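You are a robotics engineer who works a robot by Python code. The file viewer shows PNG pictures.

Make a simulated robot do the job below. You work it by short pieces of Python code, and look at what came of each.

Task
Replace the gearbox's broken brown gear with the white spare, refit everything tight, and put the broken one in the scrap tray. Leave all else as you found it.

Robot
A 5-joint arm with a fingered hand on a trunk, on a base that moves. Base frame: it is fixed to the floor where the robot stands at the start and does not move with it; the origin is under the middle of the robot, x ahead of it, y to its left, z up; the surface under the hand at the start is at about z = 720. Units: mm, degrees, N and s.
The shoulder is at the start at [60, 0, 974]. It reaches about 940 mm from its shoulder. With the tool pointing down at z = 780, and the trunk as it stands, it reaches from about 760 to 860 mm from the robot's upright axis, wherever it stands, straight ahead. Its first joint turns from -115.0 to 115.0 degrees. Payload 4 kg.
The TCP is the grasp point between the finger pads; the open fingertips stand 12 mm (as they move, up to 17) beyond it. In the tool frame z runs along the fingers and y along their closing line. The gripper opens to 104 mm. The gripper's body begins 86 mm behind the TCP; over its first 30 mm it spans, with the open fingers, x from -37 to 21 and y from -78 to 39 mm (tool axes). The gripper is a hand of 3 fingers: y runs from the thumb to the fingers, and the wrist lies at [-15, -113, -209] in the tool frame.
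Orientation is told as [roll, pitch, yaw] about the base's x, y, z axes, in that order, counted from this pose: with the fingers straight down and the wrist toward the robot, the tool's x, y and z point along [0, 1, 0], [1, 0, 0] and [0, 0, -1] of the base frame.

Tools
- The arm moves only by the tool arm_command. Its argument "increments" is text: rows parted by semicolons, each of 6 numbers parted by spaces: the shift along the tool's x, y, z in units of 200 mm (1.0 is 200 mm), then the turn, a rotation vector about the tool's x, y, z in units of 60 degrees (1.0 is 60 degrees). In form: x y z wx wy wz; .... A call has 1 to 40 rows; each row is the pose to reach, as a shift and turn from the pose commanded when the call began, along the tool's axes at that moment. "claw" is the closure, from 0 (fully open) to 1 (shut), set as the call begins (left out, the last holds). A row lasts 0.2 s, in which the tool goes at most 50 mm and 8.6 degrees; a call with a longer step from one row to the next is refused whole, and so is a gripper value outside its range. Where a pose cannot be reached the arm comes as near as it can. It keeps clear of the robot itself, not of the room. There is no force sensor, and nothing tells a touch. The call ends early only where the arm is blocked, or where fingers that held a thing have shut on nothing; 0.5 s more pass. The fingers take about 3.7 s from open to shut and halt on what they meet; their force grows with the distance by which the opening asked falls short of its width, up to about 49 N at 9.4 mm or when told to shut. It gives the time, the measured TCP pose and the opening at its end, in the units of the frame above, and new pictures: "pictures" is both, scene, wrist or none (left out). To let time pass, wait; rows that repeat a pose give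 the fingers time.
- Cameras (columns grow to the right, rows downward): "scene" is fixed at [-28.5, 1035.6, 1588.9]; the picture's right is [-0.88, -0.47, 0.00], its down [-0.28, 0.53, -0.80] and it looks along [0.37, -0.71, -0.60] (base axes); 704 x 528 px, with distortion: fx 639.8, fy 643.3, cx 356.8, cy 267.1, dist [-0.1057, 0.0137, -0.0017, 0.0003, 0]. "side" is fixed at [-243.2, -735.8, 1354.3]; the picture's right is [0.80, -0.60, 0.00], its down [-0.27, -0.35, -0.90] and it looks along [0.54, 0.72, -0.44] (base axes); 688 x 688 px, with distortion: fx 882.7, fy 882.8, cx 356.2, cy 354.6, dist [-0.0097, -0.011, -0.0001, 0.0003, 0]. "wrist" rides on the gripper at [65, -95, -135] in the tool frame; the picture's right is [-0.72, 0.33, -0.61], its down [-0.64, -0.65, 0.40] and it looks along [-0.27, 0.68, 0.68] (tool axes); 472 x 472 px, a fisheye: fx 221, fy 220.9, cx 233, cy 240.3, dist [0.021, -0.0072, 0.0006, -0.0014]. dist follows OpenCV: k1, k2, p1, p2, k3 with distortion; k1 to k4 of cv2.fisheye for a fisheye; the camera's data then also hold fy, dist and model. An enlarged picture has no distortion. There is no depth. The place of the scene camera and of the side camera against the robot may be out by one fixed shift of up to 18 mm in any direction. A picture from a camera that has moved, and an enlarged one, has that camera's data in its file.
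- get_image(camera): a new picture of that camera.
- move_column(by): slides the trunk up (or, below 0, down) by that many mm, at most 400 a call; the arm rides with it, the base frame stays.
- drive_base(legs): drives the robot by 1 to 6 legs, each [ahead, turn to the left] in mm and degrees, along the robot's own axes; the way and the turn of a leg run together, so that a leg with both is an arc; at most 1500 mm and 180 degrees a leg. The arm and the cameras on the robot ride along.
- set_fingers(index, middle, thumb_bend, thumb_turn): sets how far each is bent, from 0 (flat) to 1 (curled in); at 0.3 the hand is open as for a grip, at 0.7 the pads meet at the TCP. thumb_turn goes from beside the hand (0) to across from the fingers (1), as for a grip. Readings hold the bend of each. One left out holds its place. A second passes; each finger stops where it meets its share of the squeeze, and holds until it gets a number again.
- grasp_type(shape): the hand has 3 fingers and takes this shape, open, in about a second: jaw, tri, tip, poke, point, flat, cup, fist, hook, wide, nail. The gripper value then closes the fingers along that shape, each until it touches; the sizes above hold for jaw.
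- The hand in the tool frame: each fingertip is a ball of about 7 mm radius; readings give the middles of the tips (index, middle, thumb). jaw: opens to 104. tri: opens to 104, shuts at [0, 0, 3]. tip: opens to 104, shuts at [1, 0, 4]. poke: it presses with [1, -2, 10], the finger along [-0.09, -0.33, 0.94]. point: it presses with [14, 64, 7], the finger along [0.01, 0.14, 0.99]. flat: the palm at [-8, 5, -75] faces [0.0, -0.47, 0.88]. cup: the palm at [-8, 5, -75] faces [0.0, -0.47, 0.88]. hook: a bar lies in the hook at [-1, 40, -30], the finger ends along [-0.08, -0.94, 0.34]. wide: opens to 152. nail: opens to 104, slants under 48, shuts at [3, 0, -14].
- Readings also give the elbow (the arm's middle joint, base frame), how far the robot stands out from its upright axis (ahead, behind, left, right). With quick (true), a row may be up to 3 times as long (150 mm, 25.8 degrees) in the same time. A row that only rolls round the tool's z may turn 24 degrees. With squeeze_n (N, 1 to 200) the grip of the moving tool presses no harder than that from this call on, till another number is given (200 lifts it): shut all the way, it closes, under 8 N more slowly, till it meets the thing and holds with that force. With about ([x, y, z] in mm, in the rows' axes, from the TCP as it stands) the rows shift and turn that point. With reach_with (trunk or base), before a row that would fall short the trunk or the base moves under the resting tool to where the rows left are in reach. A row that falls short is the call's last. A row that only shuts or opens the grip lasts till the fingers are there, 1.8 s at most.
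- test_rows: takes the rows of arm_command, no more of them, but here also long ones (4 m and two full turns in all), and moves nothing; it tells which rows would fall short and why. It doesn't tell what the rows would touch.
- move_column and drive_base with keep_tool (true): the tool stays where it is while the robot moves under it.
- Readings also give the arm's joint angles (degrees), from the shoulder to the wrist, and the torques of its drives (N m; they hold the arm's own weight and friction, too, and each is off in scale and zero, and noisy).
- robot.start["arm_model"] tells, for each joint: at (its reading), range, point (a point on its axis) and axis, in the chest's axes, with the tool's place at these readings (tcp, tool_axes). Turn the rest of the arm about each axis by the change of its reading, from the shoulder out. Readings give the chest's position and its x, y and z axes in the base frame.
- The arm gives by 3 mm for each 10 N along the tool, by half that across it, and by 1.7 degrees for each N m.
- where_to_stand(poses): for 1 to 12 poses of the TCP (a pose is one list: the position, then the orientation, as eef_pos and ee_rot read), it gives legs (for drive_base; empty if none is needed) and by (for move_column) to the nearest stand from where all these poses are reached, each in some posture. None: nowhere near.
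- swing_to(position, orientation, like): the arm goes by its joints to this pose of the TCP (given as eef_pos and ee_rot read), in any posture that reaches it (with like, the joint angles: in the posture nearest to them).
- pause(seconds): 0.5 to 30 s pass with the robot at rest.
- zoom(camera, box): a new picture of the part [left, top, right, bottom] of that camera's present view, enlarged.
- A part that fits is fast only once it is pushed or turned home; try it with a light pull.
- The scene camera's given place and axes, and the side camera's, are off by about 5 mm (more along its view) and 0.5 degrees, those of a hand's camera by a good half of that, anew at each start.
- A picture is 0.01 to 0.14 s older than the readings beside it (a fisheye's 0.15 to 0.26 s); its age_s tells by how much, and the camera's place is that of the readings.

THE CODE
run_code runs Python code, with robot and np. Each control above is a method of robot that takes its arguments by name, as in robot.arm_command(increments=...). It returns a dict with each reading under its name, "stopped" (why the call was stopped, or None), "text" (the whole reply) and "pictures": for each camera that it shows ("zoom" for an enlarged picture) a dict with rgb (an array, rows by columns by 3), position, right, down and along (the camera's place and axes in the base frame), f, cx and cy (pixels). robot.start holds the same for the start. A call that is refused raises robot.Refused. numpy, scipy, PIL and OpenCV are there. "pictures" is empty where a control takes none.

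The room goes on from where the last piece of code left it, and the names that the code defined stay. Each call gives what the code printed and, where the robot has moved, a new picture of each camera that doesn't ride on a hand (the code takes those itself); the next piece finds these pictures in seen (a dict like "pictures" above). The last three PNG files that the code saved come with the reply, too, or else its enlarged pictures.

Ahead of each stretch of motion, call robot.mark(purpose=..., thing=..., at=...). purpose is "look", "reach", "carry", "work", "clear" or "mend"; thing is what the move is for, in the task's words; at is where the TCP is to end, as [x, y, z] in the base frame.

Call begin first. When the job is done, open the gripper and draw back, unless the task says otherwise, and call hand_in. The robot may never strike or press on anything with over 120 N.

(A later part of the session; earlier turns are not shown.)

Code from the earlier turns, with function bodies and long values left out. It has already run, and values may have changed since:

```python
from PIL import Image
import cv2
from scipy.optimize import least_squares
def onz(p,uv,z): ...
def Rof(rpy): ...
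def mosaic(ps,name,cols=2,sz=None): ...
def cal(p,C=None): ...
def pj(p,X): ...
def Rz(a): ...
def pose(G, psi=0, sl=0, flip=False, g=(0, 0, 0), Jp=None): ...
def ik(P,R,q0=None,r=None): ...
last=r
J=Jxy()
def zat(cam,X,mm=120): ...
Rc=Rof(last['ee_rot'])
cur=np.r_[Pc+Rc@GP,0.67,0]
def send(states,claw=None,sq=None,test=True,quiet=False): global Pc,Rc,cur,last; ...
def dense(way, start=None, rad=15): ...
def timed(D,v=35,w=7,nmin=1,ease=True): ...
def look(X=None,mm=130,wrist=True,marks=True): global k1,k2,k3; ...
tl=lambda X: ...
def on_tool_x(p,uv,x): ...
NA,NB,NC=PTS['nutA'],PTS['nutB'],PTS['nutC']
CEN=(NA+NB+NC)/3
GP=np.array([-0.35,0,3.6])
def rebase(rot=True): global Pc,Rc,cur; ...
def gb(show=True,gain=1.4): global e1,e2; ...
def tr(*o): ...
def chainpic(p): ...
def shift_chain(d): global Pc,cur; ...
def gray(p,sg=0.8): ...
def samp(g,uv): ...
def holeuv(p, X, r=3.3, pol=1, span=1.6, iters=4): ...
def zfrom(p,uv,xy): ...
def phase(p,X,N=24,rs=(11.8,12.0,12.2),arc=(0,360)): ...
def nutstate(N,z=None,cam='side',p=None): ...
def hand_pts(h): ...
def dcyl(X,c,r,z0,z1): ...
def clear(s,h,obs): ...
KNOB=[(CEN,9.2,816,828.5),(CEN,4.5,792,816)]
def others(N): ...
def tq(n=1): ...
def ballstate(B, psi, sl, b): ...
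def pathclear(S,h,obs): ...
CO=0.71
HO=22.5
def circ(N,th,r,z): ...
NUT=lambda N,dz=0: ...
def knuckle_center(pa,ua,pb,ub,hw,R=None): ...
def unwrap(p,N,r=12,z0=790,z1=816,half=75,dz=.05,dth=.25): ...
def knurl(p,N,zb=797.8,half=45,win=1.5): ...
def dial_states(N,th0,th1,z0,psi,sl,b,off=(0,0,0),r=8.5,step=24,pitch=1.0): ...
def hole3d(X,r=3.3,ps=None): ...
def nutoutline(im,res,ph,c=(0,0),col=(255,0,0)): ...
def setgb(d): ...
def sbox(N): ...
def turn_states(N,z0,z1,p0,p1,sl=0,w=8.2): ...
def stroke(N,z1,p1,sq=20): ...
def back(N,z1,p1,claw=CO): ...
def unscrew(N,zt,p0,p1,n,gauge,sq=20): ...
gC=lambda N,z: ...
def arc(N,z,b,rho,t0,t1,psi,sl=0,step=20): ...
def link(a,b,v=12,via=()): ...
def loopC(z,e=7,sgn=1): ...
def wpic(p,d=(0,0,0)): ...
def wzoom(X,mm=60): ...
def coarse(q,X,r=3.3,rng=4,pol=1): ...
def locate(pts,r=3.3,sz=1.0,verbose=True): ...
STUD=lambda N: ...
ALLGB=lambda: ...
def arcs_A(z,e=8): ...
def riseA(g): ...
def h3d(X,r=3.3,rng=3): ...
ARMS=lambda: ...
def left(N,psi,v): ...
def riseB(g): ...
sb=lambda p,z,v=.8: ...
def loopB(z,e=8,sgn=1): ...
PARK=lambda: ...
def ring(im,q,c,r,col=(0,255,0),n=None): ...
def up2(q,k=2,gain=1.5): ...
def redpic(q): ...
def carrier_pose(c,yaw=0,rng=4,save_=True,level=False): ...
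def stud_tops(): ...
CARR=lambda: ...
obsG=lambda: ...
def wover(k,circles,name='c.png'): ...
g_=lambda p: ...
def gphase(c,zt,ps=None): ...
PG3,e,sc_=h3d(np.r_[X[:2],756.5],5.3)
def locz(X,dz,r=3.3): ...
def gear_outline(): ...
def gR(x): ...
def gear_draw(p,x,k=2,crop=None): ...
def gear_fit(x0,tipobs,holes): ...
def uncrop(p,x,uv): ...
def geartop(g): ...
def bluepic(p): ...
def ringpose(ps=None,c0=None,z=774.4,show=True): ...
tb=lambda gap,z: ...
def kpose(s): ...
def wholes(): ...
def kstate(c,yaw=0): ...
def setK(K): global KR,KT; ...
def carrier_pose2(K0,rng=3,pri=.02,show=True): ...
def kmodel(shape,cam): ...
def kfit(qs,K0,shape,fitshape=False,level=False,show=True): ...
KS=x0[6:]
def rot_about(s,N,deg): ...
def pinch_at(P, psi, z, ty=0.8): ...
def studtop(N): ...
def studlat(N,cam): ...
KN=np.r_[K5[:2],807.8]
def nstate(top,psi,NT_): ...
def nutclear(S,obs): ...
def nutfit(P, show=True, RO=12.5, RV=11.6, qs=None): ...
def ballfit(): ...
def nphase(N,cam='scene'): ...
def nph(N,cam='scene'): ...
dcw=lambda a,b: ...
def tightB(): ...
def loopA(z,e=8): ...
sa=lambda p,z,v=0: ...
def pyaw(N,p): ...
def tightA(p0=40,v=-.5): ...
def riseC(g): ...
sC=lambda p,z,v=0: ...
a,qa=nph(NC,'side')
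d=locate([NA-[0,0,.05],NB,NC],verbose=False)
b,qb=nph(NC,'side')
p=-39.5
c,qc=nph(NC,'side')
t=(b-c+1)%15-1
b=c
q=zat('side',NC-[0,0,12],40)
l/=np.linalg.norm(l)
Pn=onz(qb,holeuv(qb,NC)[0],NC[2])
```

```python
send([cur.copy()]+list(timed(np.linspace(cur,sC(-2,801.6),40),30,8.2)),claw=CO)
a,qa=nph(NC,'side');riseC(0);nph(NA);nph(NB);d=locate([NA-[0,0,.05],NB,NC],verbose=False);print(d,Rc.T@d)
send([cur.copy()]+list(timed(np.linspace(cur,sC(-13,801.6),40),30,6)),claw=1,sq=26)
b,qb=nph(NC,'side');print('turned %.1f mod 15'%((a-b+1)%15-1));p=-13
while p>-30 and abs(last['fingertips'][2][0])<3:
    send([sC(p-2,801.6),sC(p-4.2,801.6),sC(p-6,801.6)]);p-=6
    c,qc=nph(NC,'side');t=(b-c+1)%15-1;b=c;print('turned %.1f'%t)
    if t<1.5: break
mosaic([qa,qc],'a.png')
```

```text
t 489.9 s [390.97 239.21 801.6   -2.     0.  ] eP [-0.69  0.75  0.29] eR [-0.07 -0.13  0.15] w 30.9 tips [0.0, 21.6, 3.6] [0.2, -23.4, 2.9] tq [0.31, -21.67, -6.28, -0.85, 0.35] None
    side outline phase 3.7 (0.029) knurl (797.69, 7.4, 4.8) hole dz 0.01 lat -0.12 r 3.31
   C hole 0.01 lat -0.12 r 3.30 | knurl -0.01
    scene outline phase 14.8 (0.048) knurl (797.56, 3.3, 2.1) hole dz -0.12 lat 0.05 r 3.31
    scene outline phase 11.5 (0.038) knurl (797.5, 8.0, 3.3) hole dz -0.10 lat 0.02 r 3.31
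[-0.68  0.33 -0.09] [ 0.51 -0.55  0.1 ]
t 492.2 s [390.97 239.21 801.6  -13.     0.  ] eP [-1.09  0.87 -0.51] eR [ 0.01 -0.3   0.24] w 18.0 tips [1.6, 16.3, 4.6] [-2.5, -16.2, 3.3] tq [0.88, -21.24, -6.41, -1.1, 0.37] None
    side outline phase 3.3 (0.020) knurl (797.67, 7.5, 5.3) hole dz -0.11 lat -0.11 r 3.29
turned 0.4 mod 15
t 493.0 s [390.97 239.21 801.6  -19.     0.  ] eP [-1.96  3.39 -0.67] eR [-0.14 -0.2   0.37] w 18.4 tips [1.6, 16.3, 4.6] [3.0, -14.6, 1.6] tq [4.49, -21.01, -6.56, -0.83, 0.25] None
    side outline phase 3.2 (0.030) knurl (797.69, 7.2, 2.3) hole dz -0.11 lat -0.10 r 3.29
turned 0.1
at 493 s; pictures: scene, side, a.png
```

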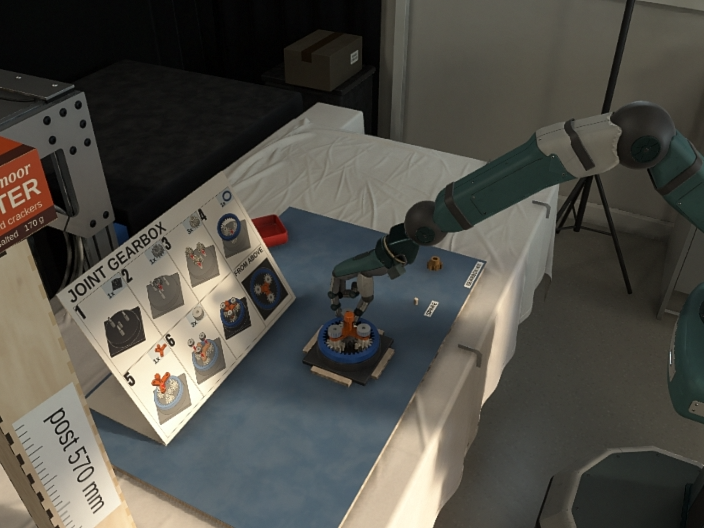

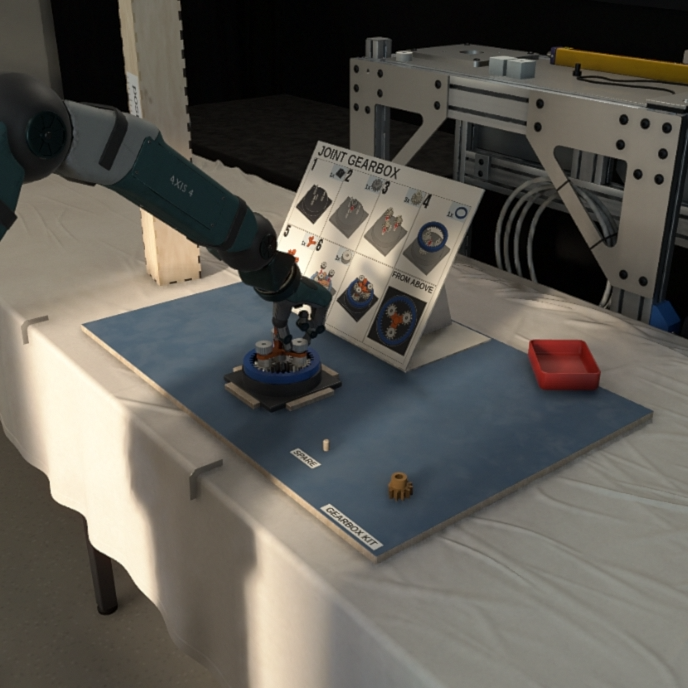

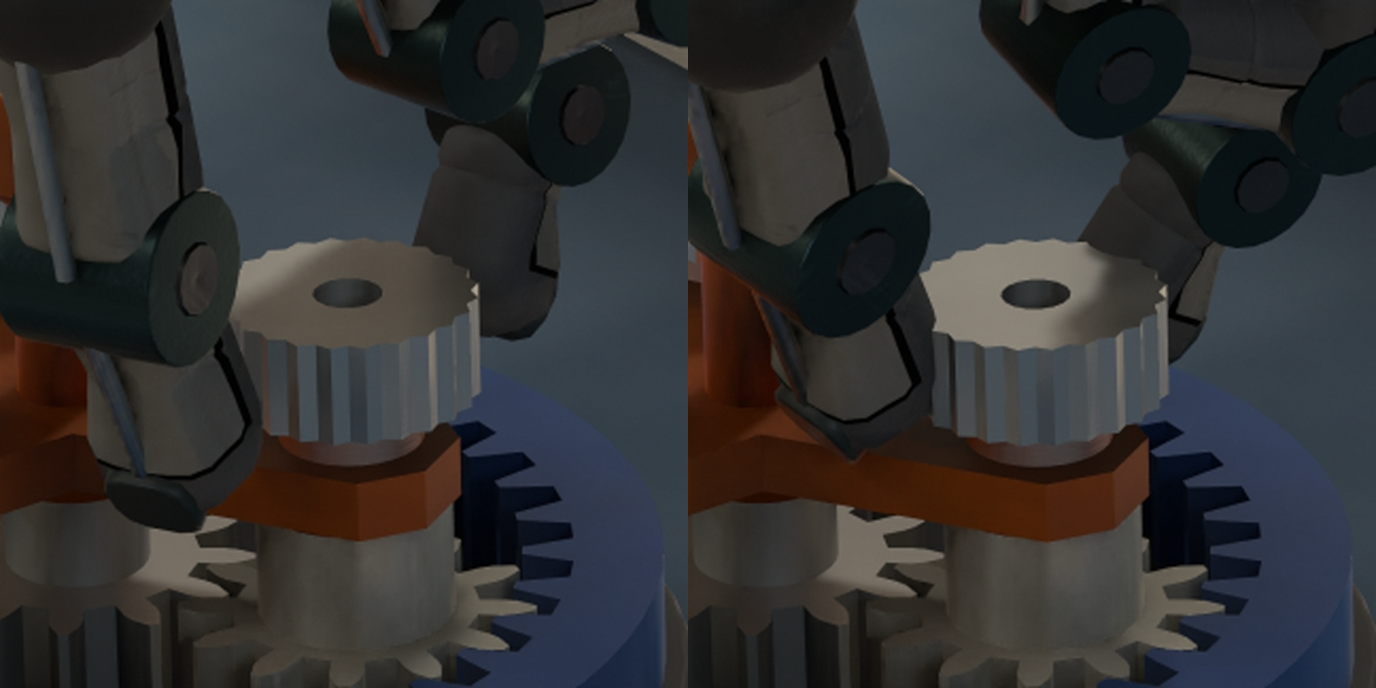

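```python
robot.mark(purpose='clear',thing='thumb nut',at=[float(cur[0]),float(cur[1]),805.2])
send([sC(-19,801.7,.8)],claw=CO)
PG4=h3d(np.r_[PG3[:2],756.46],r=5.2);print(PG4,PG3)
sP=pinch_at(PG3,0,757,.6)
S=list(timed(dense([cur+[2,-3,24,1,0],[sP[0]+12,sP[1]+80,822,-4,0],sP+[0,0,30,0,0],sP],rad=30),38,7.5))
obs=KNOB+NUT(NA)+NUT(NB)+NUT(NC)+ALLGB()+[(PG3,17.5,732,744.6),(PG3,9.3,732,757),(np.array([320.7,73.7]),5,732,750)]
cl=pathclear(S,HO,obs);print(len(S),cl,np.array(S)[:3]);assert cl.min()>2
assert pathclear(np.linspace(cur,S[0],6),HO,obs).min()>1.5
robot.mark(purpose='reach',thing='broken brown gear',at=[float(sP[0]),float(sP[1]),755.3])
send(S+[sP])
print(locz(np.r_[PG3[:2],756.46],.5,r=5.2))
for n in(NA,NB): nph(n)
look(np.r_[PG3[:2],750],100)
```

```text
t 493.7 s [390.98 240.01 801.7  -19.     0.  ] eP [-1.07  0.29 -0.97] eR [-0.14 -0.2   0.21] w 24.6 tips [1.3, 19.2, 3.9] [3.6, -18.1, 2.9] tq [0.38, -21.31, -6.01, -0.78, 0.24] None
(array([333.06, -60.51, 756.46]), 0.13, array([0.3 , 5.3 , 0.29, 5.3 ])) [333.07 -60.5  756.46]
12 [ 3.6 16.6 41.  72.5 76.  66.2 69.8 75.7 46.1 24.8  9.1  5.1] [[391.98 238.51 813.68 -18.5    0.  ]
 [389.05 219.23 824.79 -16.88   0.  ]
 [381.37 183.61 824.79 -14.56   0.  ]]
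t 496.5 s [333.67 -60.58 757.     0.     0.  ] eP [-0.11  0.23  0.9 ] eR [-0.14 -0.29  0.1 ] w 31.9 tips [0.0, 22.1, 4.5] [-0.1, -22.5, 2.7] tq [-0.09, -18.11, -5.07, -0.82, 0.3] None
wrist offset [ 0.85 -1.29  0.5 ] r 5.20 sc 0.29
[ 0.85 -1.29  0.5 ]
    scene outline phase 14.8 (0.052) knurl (797.56, 3.3, 2.0) hole dz -0.09 lat 0.05 r 3.31
    scene outline phase 11.5 (0.041) knurl (797.51, 8.0, 3.2) hole dz -0.08 lat 0.02 r 3.31
at 497 s; pictures: scene, side, a.png, b.png, c.png
```

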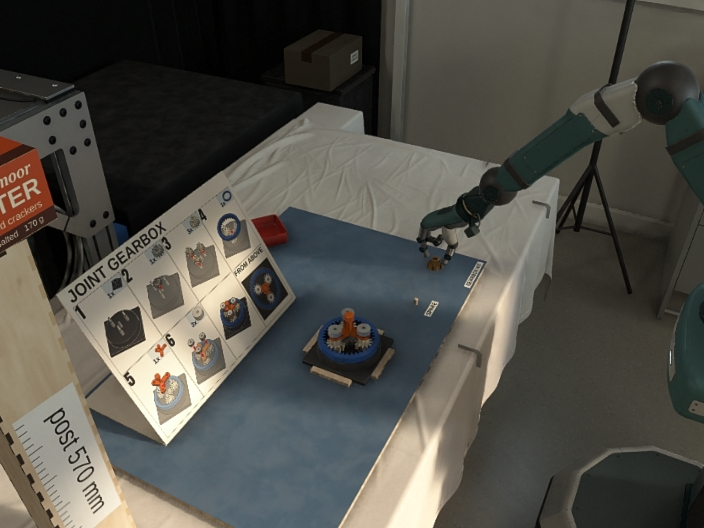

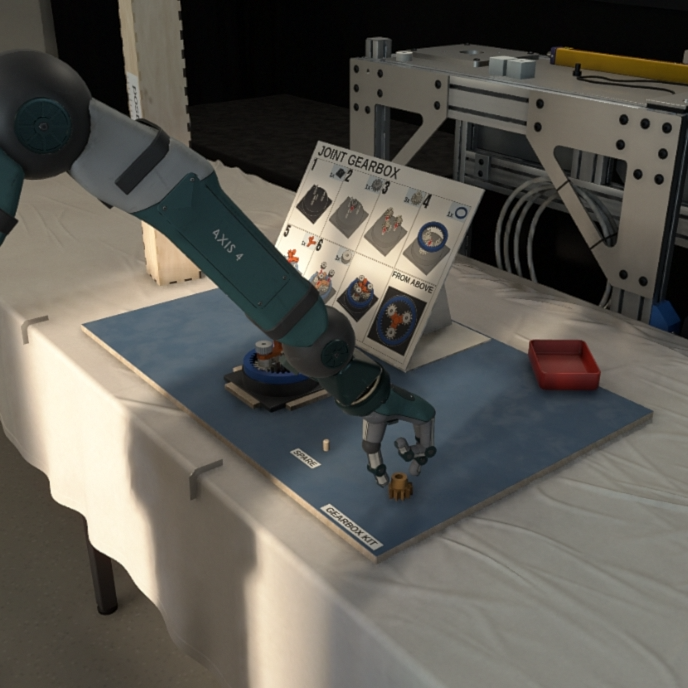

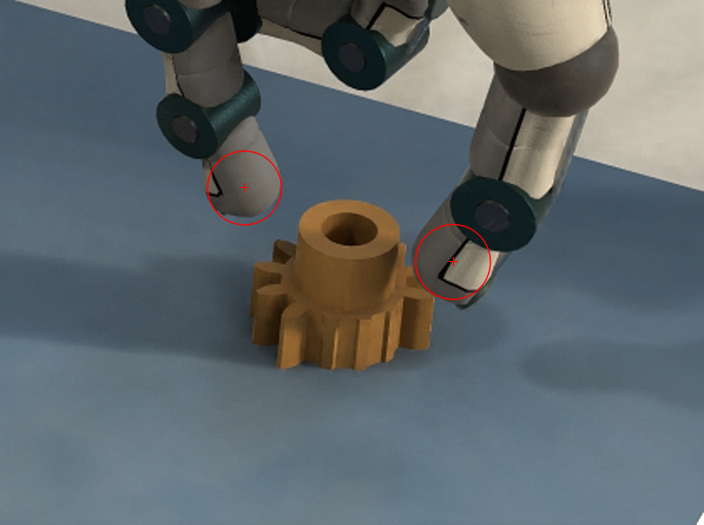

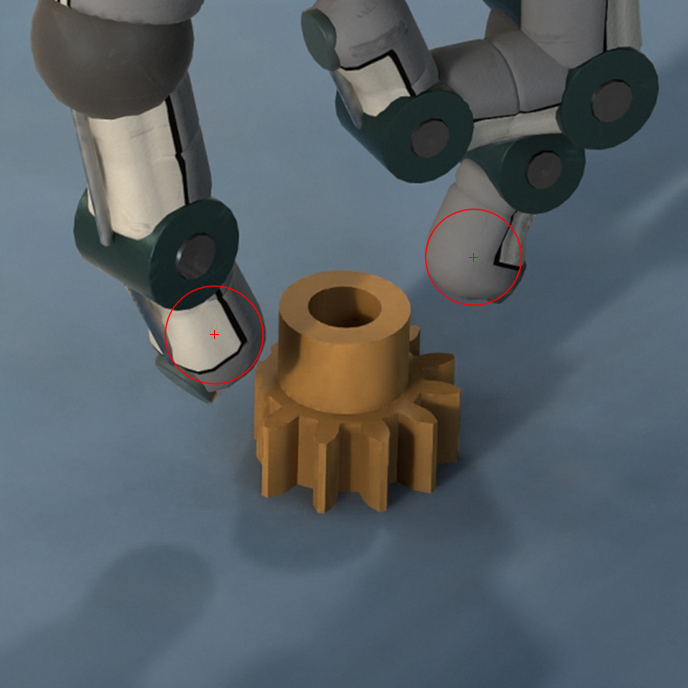

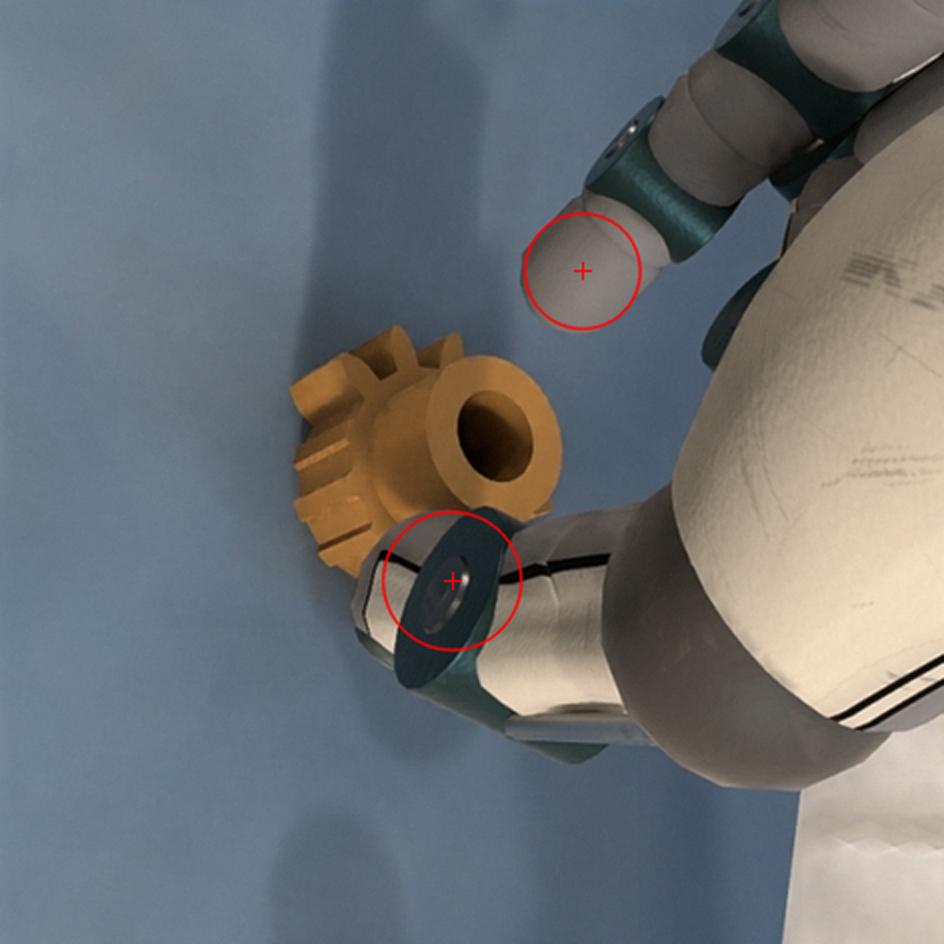

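```python
t1=cal(zat('scene',[728,22,755],190));t2=cal(zat('side',[728,22,755],190))
Image.fromarray(np.clip(t1['rgb']*1.6,0,255).astype(np.uint8)).save('a.png');Image.fromarray(np.clip(t2['rgb']*1.4,0,255).astype(np.uint8)).save('b.png')
p3=zat('scene',CEN-[0,0,20],130);Image.fromarray(np.clip(p3['rgb']*1.4,0,255).astype(np.uint8)).save('c.png')
```

```text
at 497 s; pictures: a.png, b.png, c.png
```

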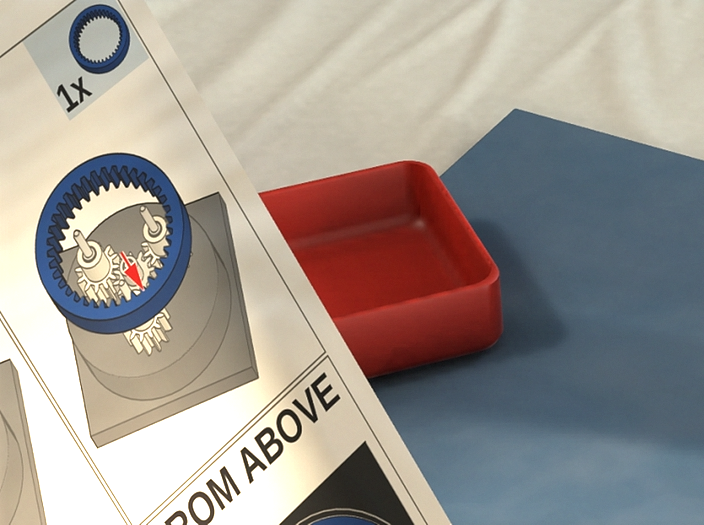

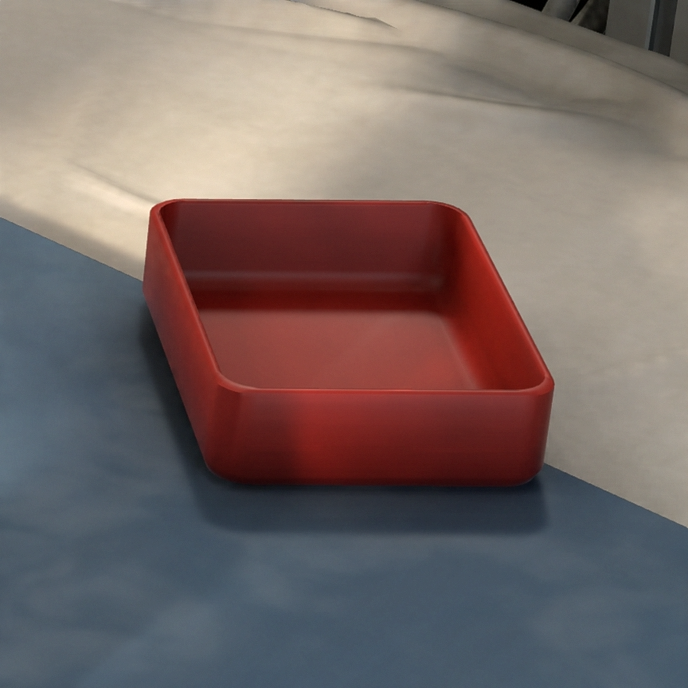

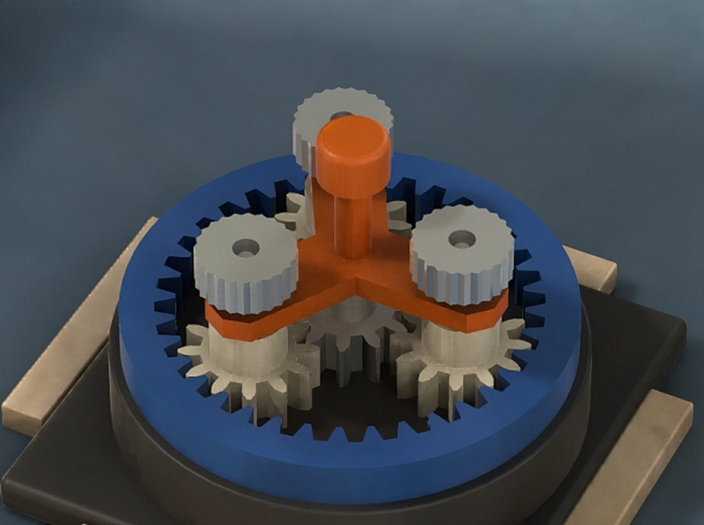

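```python
E=[(t2,[(200,200),(420,202)],(1,0)),(t2,[(478,228),(546,366)],(0,-1)),(t2,[(260,392),(510,394)],(-1,0)),(t2,[(153,222),(212,368)],(0,1)),
   (t1,[(270,190),(400,162)],(0,-1)),(t1,[(438,177),(494,263)],(-1,0)),(t1,[(340,319),(470,287)],(0,1))]
def ft(x):
    o=[]
    for q,U,n in E:
        for uv in U:
            p=Rz(-x[2])@(onz(q,np.array(uv,float),x[5])-[x[0],x[1],0]);o.append(p[:2]@n-(x[3] if n[0] else x[4]))
    return o
s=least_squares(ft,[728,22,45,55,42,765]);TR=s.x;print(TR,np.round(s.fun,1))
print('board edge',onz(t2,np.array([0,218.]),732.5),onz(t2,np.array([688,527.]),732.5),'corner',onz(t1,np.array([515,109.]),732.5))
print('tray foot',Rz(-TR[2])@(onz(t2,np.array([380,486.]),732.5)-[TR[0],TR[1],0]))
for r_ in(700,730,750,770,790):
    for z in(755,815):
        q,e=ik(*pose([J[0]+r_,20,z],0,0,g=GP));print(r_,z,q.round(0),round(e,1))
print([(j['range']) for j in robot.start['arm_model']['joints']] if isinstance(robot.start['arm_model'],dict) and 'joints' in robot.start['arm_model'] else robot.start['arm_model'])
```

```text
[740.29  32.94  52.05  59.17  44.54 762.31] [ 0.1 -0.1  0.5 -0.6  0.3  0.3  0.9  0.2  0.5 -0.4 -0.2 -0.3 -0.3 -0.9]
board edge [746.81 166.79 732.5 ] [753.73 -74.67 732.5 ] corner [ 755.   -124.62  732.5 ]
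tray foot [-55.39  -0.85 732.5 ]
700 755 [-0. 51.  0. 78.  0. 15. -0.] 0.0
700 815 [-0. 45.  0. 77.  0. 21. -0.] 0.0
730 755 [-0. 56.  0. 68.  0. 19. -0.] 0.0
730 815 [-0. 51.  0. 67.  0. 25. -0.] 0.0
750 755 [-0. 60.  0. 60.  0. 23. -0.] 0.0
750 815 [-0. 55.  0. 59.  0. 29. -0.] 0.0
770 755 [-0. 64.  0. 51.  0. 27. -0.] 0.0
770 815 [-0. 60.  0. 50.  0. 33. -0.] 0.0
790 755 [-0. 70.  0. 40.  0. 33. -0.] 0.0
790 815 [-0. 66.  0. 39.  0. 39. -0.] 0.0
{'at': [1.03, 23.57, 0.0, 89.9, 0.0, 29.54, -0.84], 'range': [[-112.0, 112.0], [-18.0, 155.0], [0.0, 0.0], [2.0, 147.0], [0.0, 0.0], [-115.0, 115.0], [-172.0, 172.0]], 'point': [[60.0, -0.1, -99.9], [60.0, -0.1, 0.1], [100.7, -0.8, 93.4], [229.9, -3.2, 296.2], [348.8, -5.3, 285.3], [570.0, -9.3, 189.3], [612.1, -10.0, 133.4]], 'axis': [[0.0, 0.0001, -1.0], [0.018, 0.9998, 0.0001], [0.0, 0.0, 0.0], [0.018, 0.9998, 0.0001], [0.0, 0.0, 0.0], [0.018, 0.9998, 0.0001], [0.6016, -0.0108, -0.7987]], 'slides': [False, False, False, False, False, False, False], 'tcp': [683.5, 3.3, -20.1], 'tool_axes': [[0.0063, 0.9999, -0.0088], [1.0, -0.0063, -0.0002], [-0.0002, -0.0088, -1.0]]}
at 497 s; pictures: none, as the robot has not moved
```

```python
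shift_chain([.6,-.9,.8])
sP=pinch_at(PG3,0,751.8,.3)
send([(cur+2*sP)/3,sP],claw=.74)
send([sP,sP],claw=1,sq=14)
G1=h3d(np.r_[PG3[:2],756.46],r=5.3);print(G1)
assert 10<last['grip_width']<22 and np.linalg.norm(G1[0]-PG3)<3
sT=np.array([J[0]+750,19,803,0,0])
robot.mark(purpose='carry',thing='broken brown gear',at=[728,20,758])
send(list(timed(dense([cur+[0,0,45,0,0],sT],rad=30),35,7)))
print(h3d(sT[:3]+G1[0]-sP[:3],r=5.3))
look(sT[:3],110)
```

```text
t 497.4 s [333.37 -60.54 751.8    0.     0.  ] eP [-0.21  0.99  0.5 ] eR [-0.12 -0.19  0.2 ] w 23.7 tips [-0.5, 20.2, 3.4] [0.2, -21.0, 3.7] tq [0.15, -18.0, -4.63, -0.85, 0.3] None
t 498.9 s [333.37 -60.54 751.8    0.     0.  ] eP [-0.41  2.59  1.  ] eR [-0.14 -0.29  0.2 ] w 11.3 tips [0.2, 13.5, 4.0] [0.4, -14.4, 3.3] tq [0.23, -17.48, -5.27, -0.63, 0.32] None
(array([332.4 , -61.26, 757.3 ]), 0.07, array([0.26, 5.19, 0.28, 5.28]))
t 501.2 s [489.8  19.  803.    0.    0. ] eP [-1.7   1.35 -0.8 ] eR [0.   0.   0.04] w 12.5 tips [1.3, 13.9, 3.6] [0.4, -14.4, 3.3] tq [0.57, -23.16, -6.69, -0.72, 0.36] None
(array([488.28,  17.55, 806.91]), 0.04, array([0.16, 4.94, 0.22, 5.37]))
at 501 s; pictures: scene, side, a.png, b.png, c.png
```

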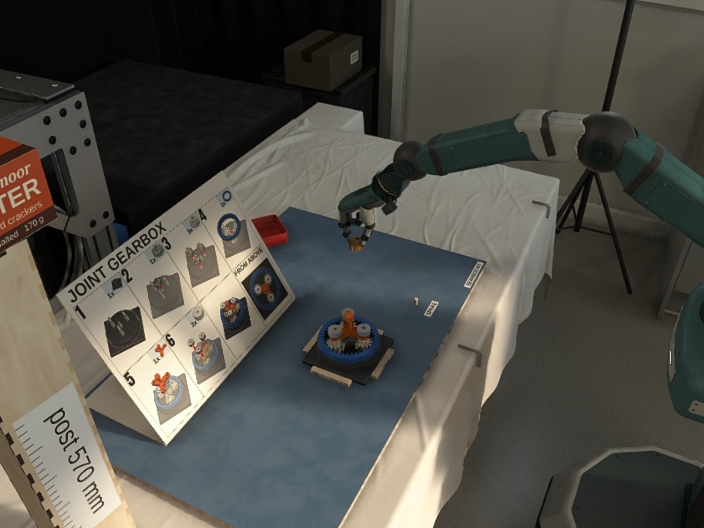

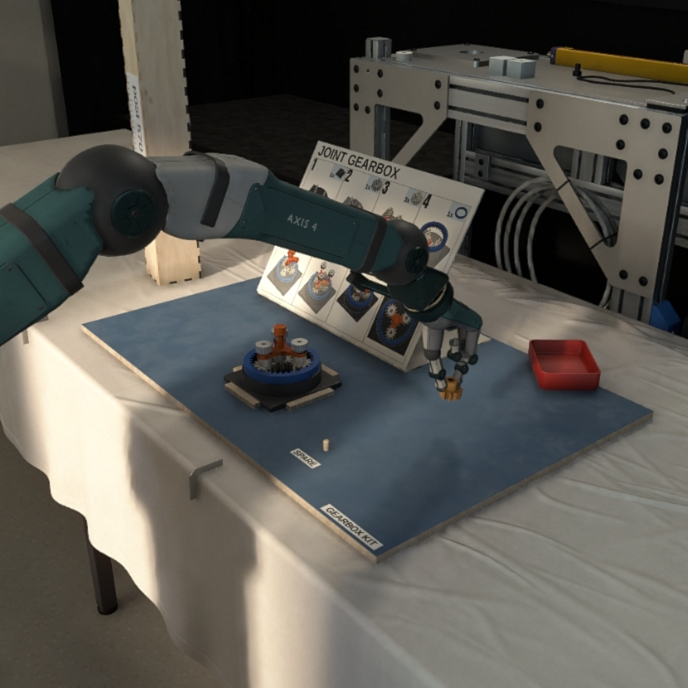

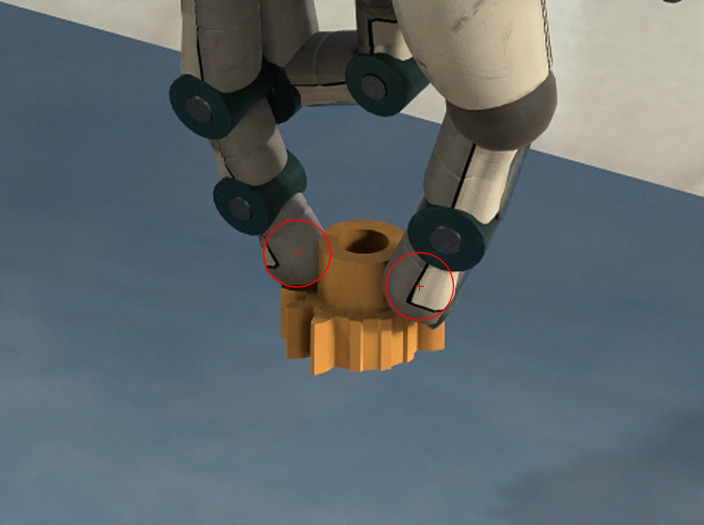

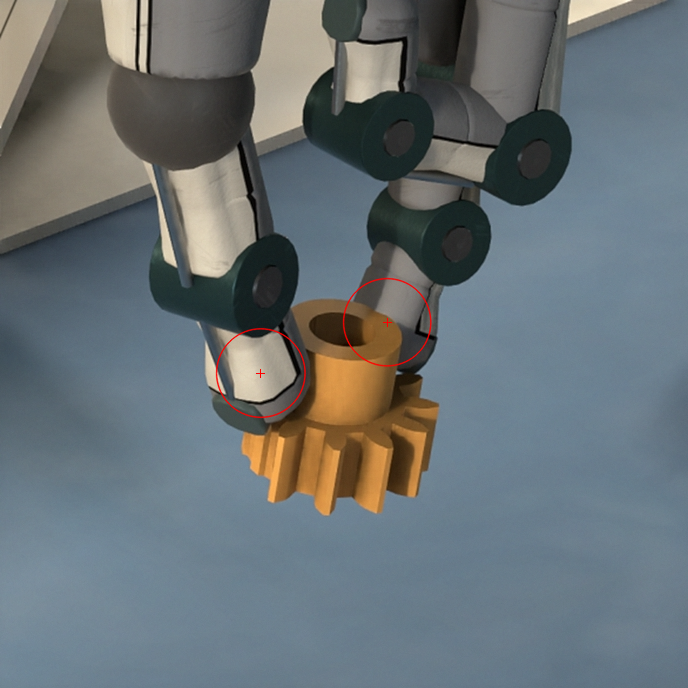

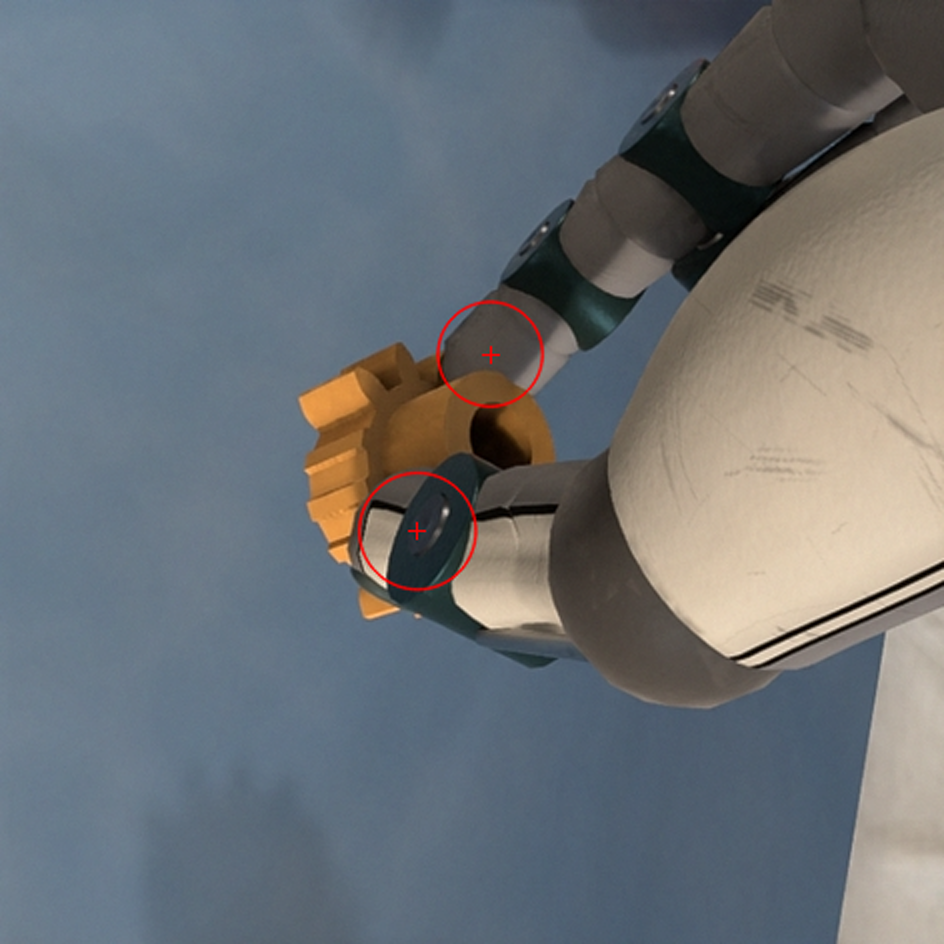

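```python
nph(NA,'side');nph(NA);nph(NB);nph(NC,'side');print(h3d(NA))
print(ringpose(show=False))
K6=kfit([zat('scene',np.r_[CEN[:2],793],100),zat('side',np.r_[CEN[:2],793],100)],np.r_[KN[:2],793,0,0,0],KS,show=False)[:6]
g1_=zat('side',CEN-[0,0,20],120);Image.fromarray(np.clip(g1_['rgb']*1.4,0,255).astype(np.uint8)).save('a.png')
```

```text
side outline phase 14.7 (0.030) knurl (797.63, 11.2, 5.2) hole dz 0.02 lat -0.11 r 3.30
    scene outline phase 14.8 (0.050) knurl (797.57, 3.3, 2.1) hole dz -0.10 lat 0.06 r 3.32
    scene outline phase 11.5 (0.040) knurl (797.51, 8.0, 3.2) hole dz -0.08 lat 0.03 r 3.31
    side outline phase 3.7 (0.046) knurl (797.69, 7.5, 0.9) hole dz 0.00 lat -0.10 r 3.29
(array([345.23, 263.97, 807.76]), 0.0, array([0.29, 3.3 , 0.3 , 3.3 ]))
ring [[-0.05  0.2   4.73  9.51]
 [-0.   -0.35  4.65  7.87]]
[-0.03 -0.08]
kfit [374.48 264.65 793.02   0.41  -0.12   0.26   9.12  40.08   4.91   4.46] holes 0 med 0.48
at 501 s; pictures: a.png
```

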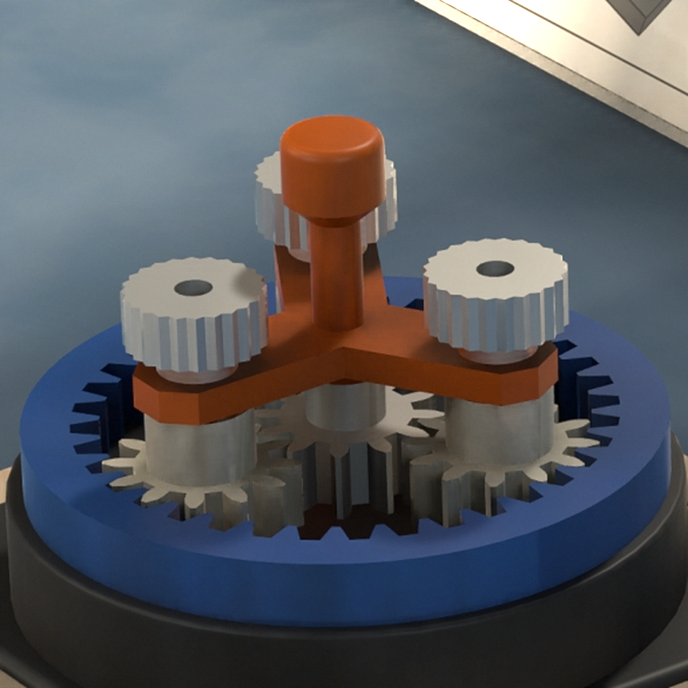

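```python
robot.mark(purpose='carry',thing='broken brown gear',at=[728,20,758])
old=last
r=robot.drive_base(legs=[[239,0]]);print(r['text'])
last=r
Xg=np.array(r['eef_pos'])+Rof(r['ee_rot'])@GP+[0,-2.5,4.5]
t1=cal(zat('scene',Xg-[0,0,25],170));t2=cal(zat('side',Xg-[0,0,25],170))
Image.fromarray(np.clip(t1['rgb']*1.4,0,255).astype(np.uint8)).save('a.png');Image.fromarray(np.clip(t2['rgb']*1.4,0,255).astype(np.uint8)).save('b.png')
k3=zat('wrist',Xg-[0,0,25],200);Image.fromarray(cv2.resize(k3['rgb'],None,fx=2,fy=2,interpolation=cv2.INTER_CUBIC)).save('c.png')
print(Xg,h3d(Xg,r=5.3,rng=5))
```

```text
clock: 503.0
eef_pos: [725.6, 22.1, 807.3]
ee_rot: [0.0, -0.2, 0.5]
grip_width: 12.5
shape: tip
bend: [0.64, 1.0, 0.66, 1.0]
fingertips: [[1.3, 13.9, 3.6], [-7.3, -2.1, -59.6], [0.4, -14.4, 3.3]]
joint angles: [-0.2, 55.3, 0.0, 60.5, 0.0, 27.1, 0.0]
joint torques: [-0.19, -22.98, -0.58, -6.29, -0.14, -0.85, 0.3]
elbow: [275.3, 0.7, 1135.6]
trunk travel left (down, up): [-487.0, 503.0]
robot x, y, heading: [-87.6, -1.8, 0.3]
stands out: [852.0, 286.0, 326.0, 326.0]
chest position: [-84.3, 0.3, 974.1]
chest axes: [[1.0, 0.0046, 0.0006], [-0.0046, 1.0, -0.0001], [-0.0006, 0.0001, 1.0]]
[725.62  19.25 808.2 ] (array([726.34,  19.29, 808.58]), 0.3, array([0.21, 5.12, 0.25, 5.5 ]))
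at 503 s; pictures: scene, side, a.png, b.png, c.png
```

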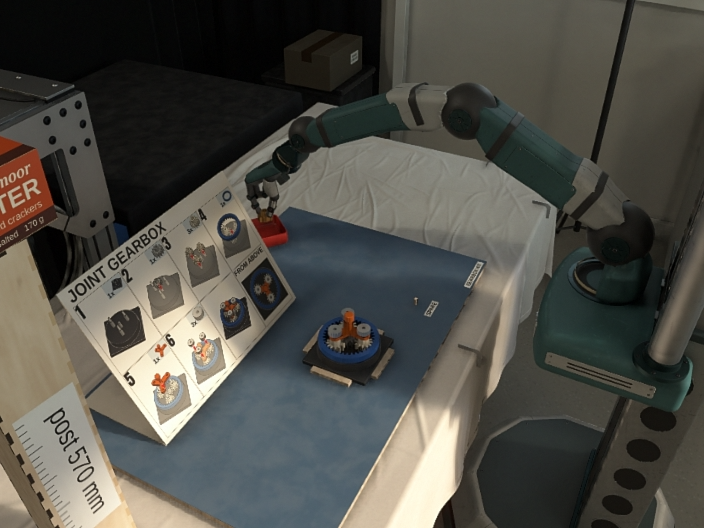

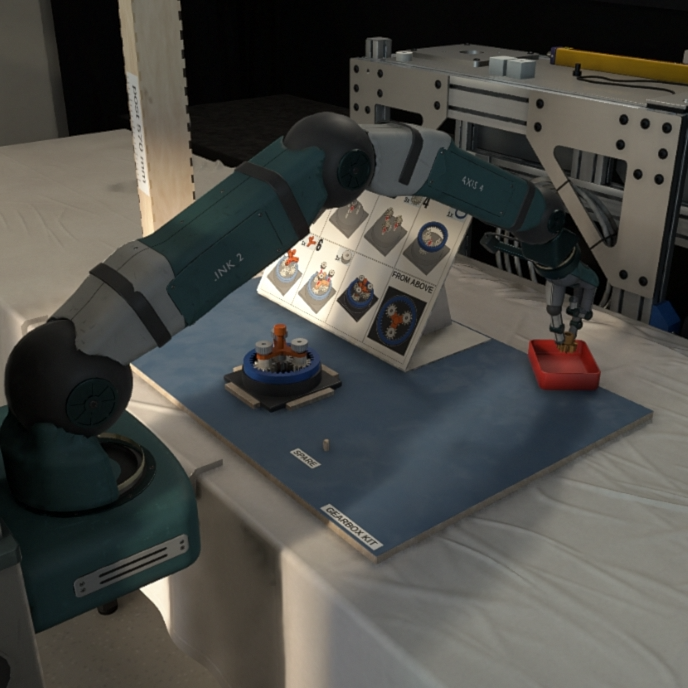

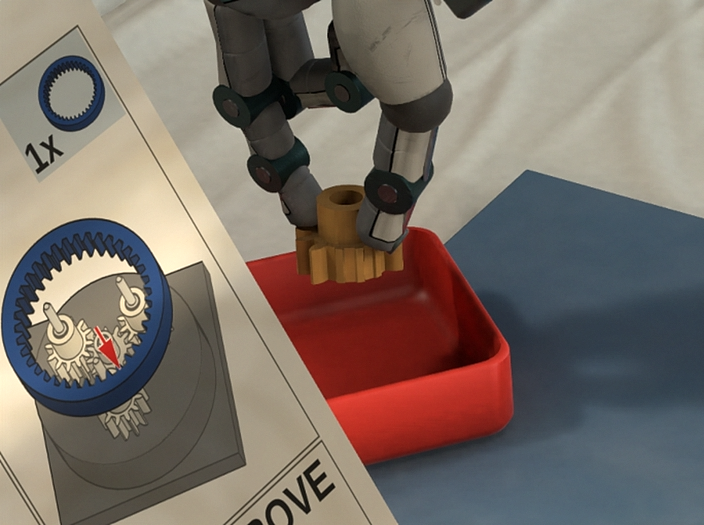

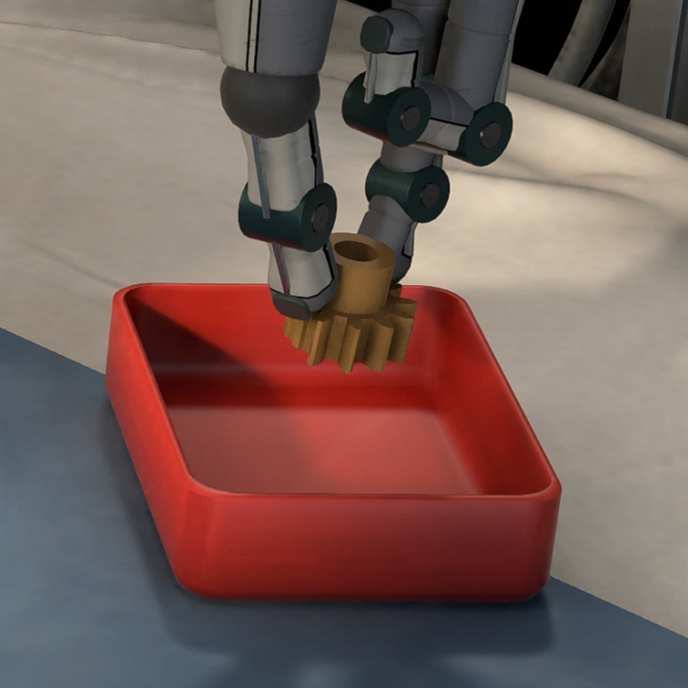

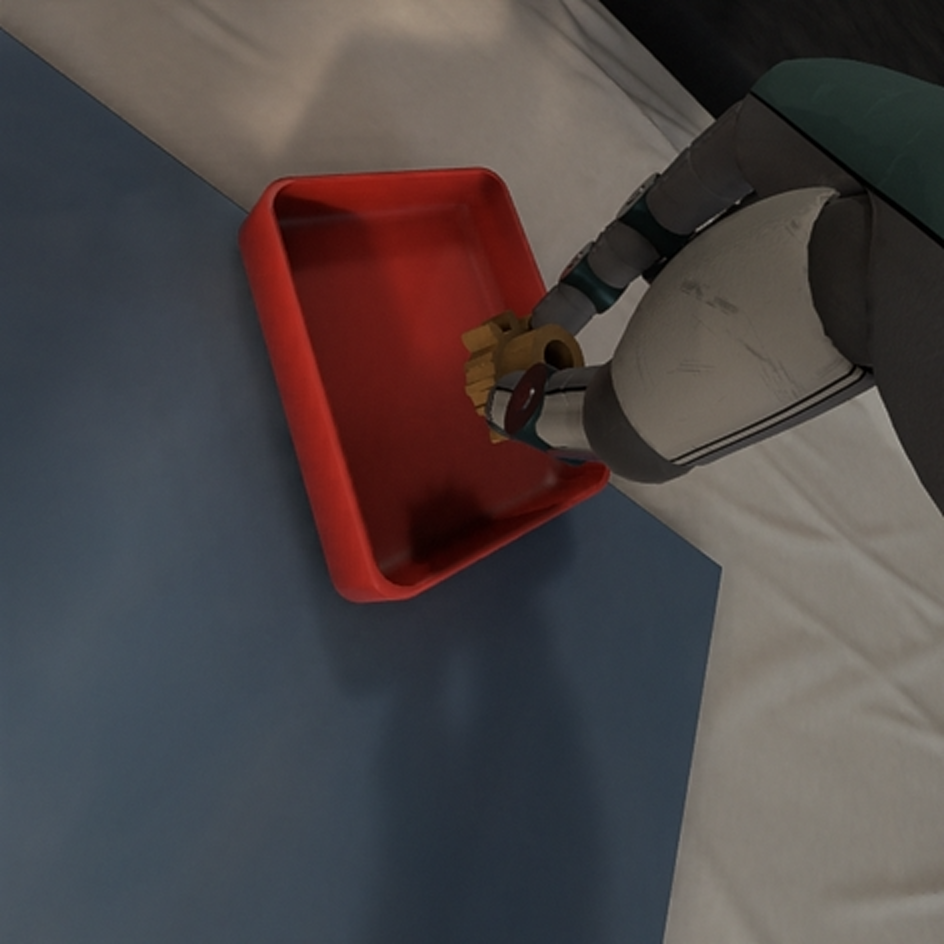

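```python
dv=np.array([237.3,2.0,.3]);J=np.array(J,float);J[:2]+=dv[:2];shift_chain(dv);print(J,cur)
s=cur+[0,0,-47.6,0,0]
S=list(timed(dense([s+[0,0,2,0,0]]),16,7))+[s]
send(S)
Xg2=Xg+[.7,0,-47.2]
G2=h3d(Xg2,r=5.3);print(G2)
look(Xg2-[0,0,8],130,marks=False)
```

```text
[-22.9    1.49 973.7 ] [727.1  21.  803.3   0.    0. ]
t 505.3 s [727.1  21.  755.7   0.    0. ] eP [-0.8   2.35  0.  ] eR [ 0.   -0.2   0.14] w 13.5 tips [1.3, 13.9, 3.6] [1.3, -14.0, 2.5] tq [0.17, -22.65, -5.63, -0.6, 0.31] None
(array([726.64,  20.59, 761.54]), 0.25, array([0.27, 5.14, 0.29, 5.18]))
at 505 s; pictures: scene, side, a.png, b.png, c.png
```

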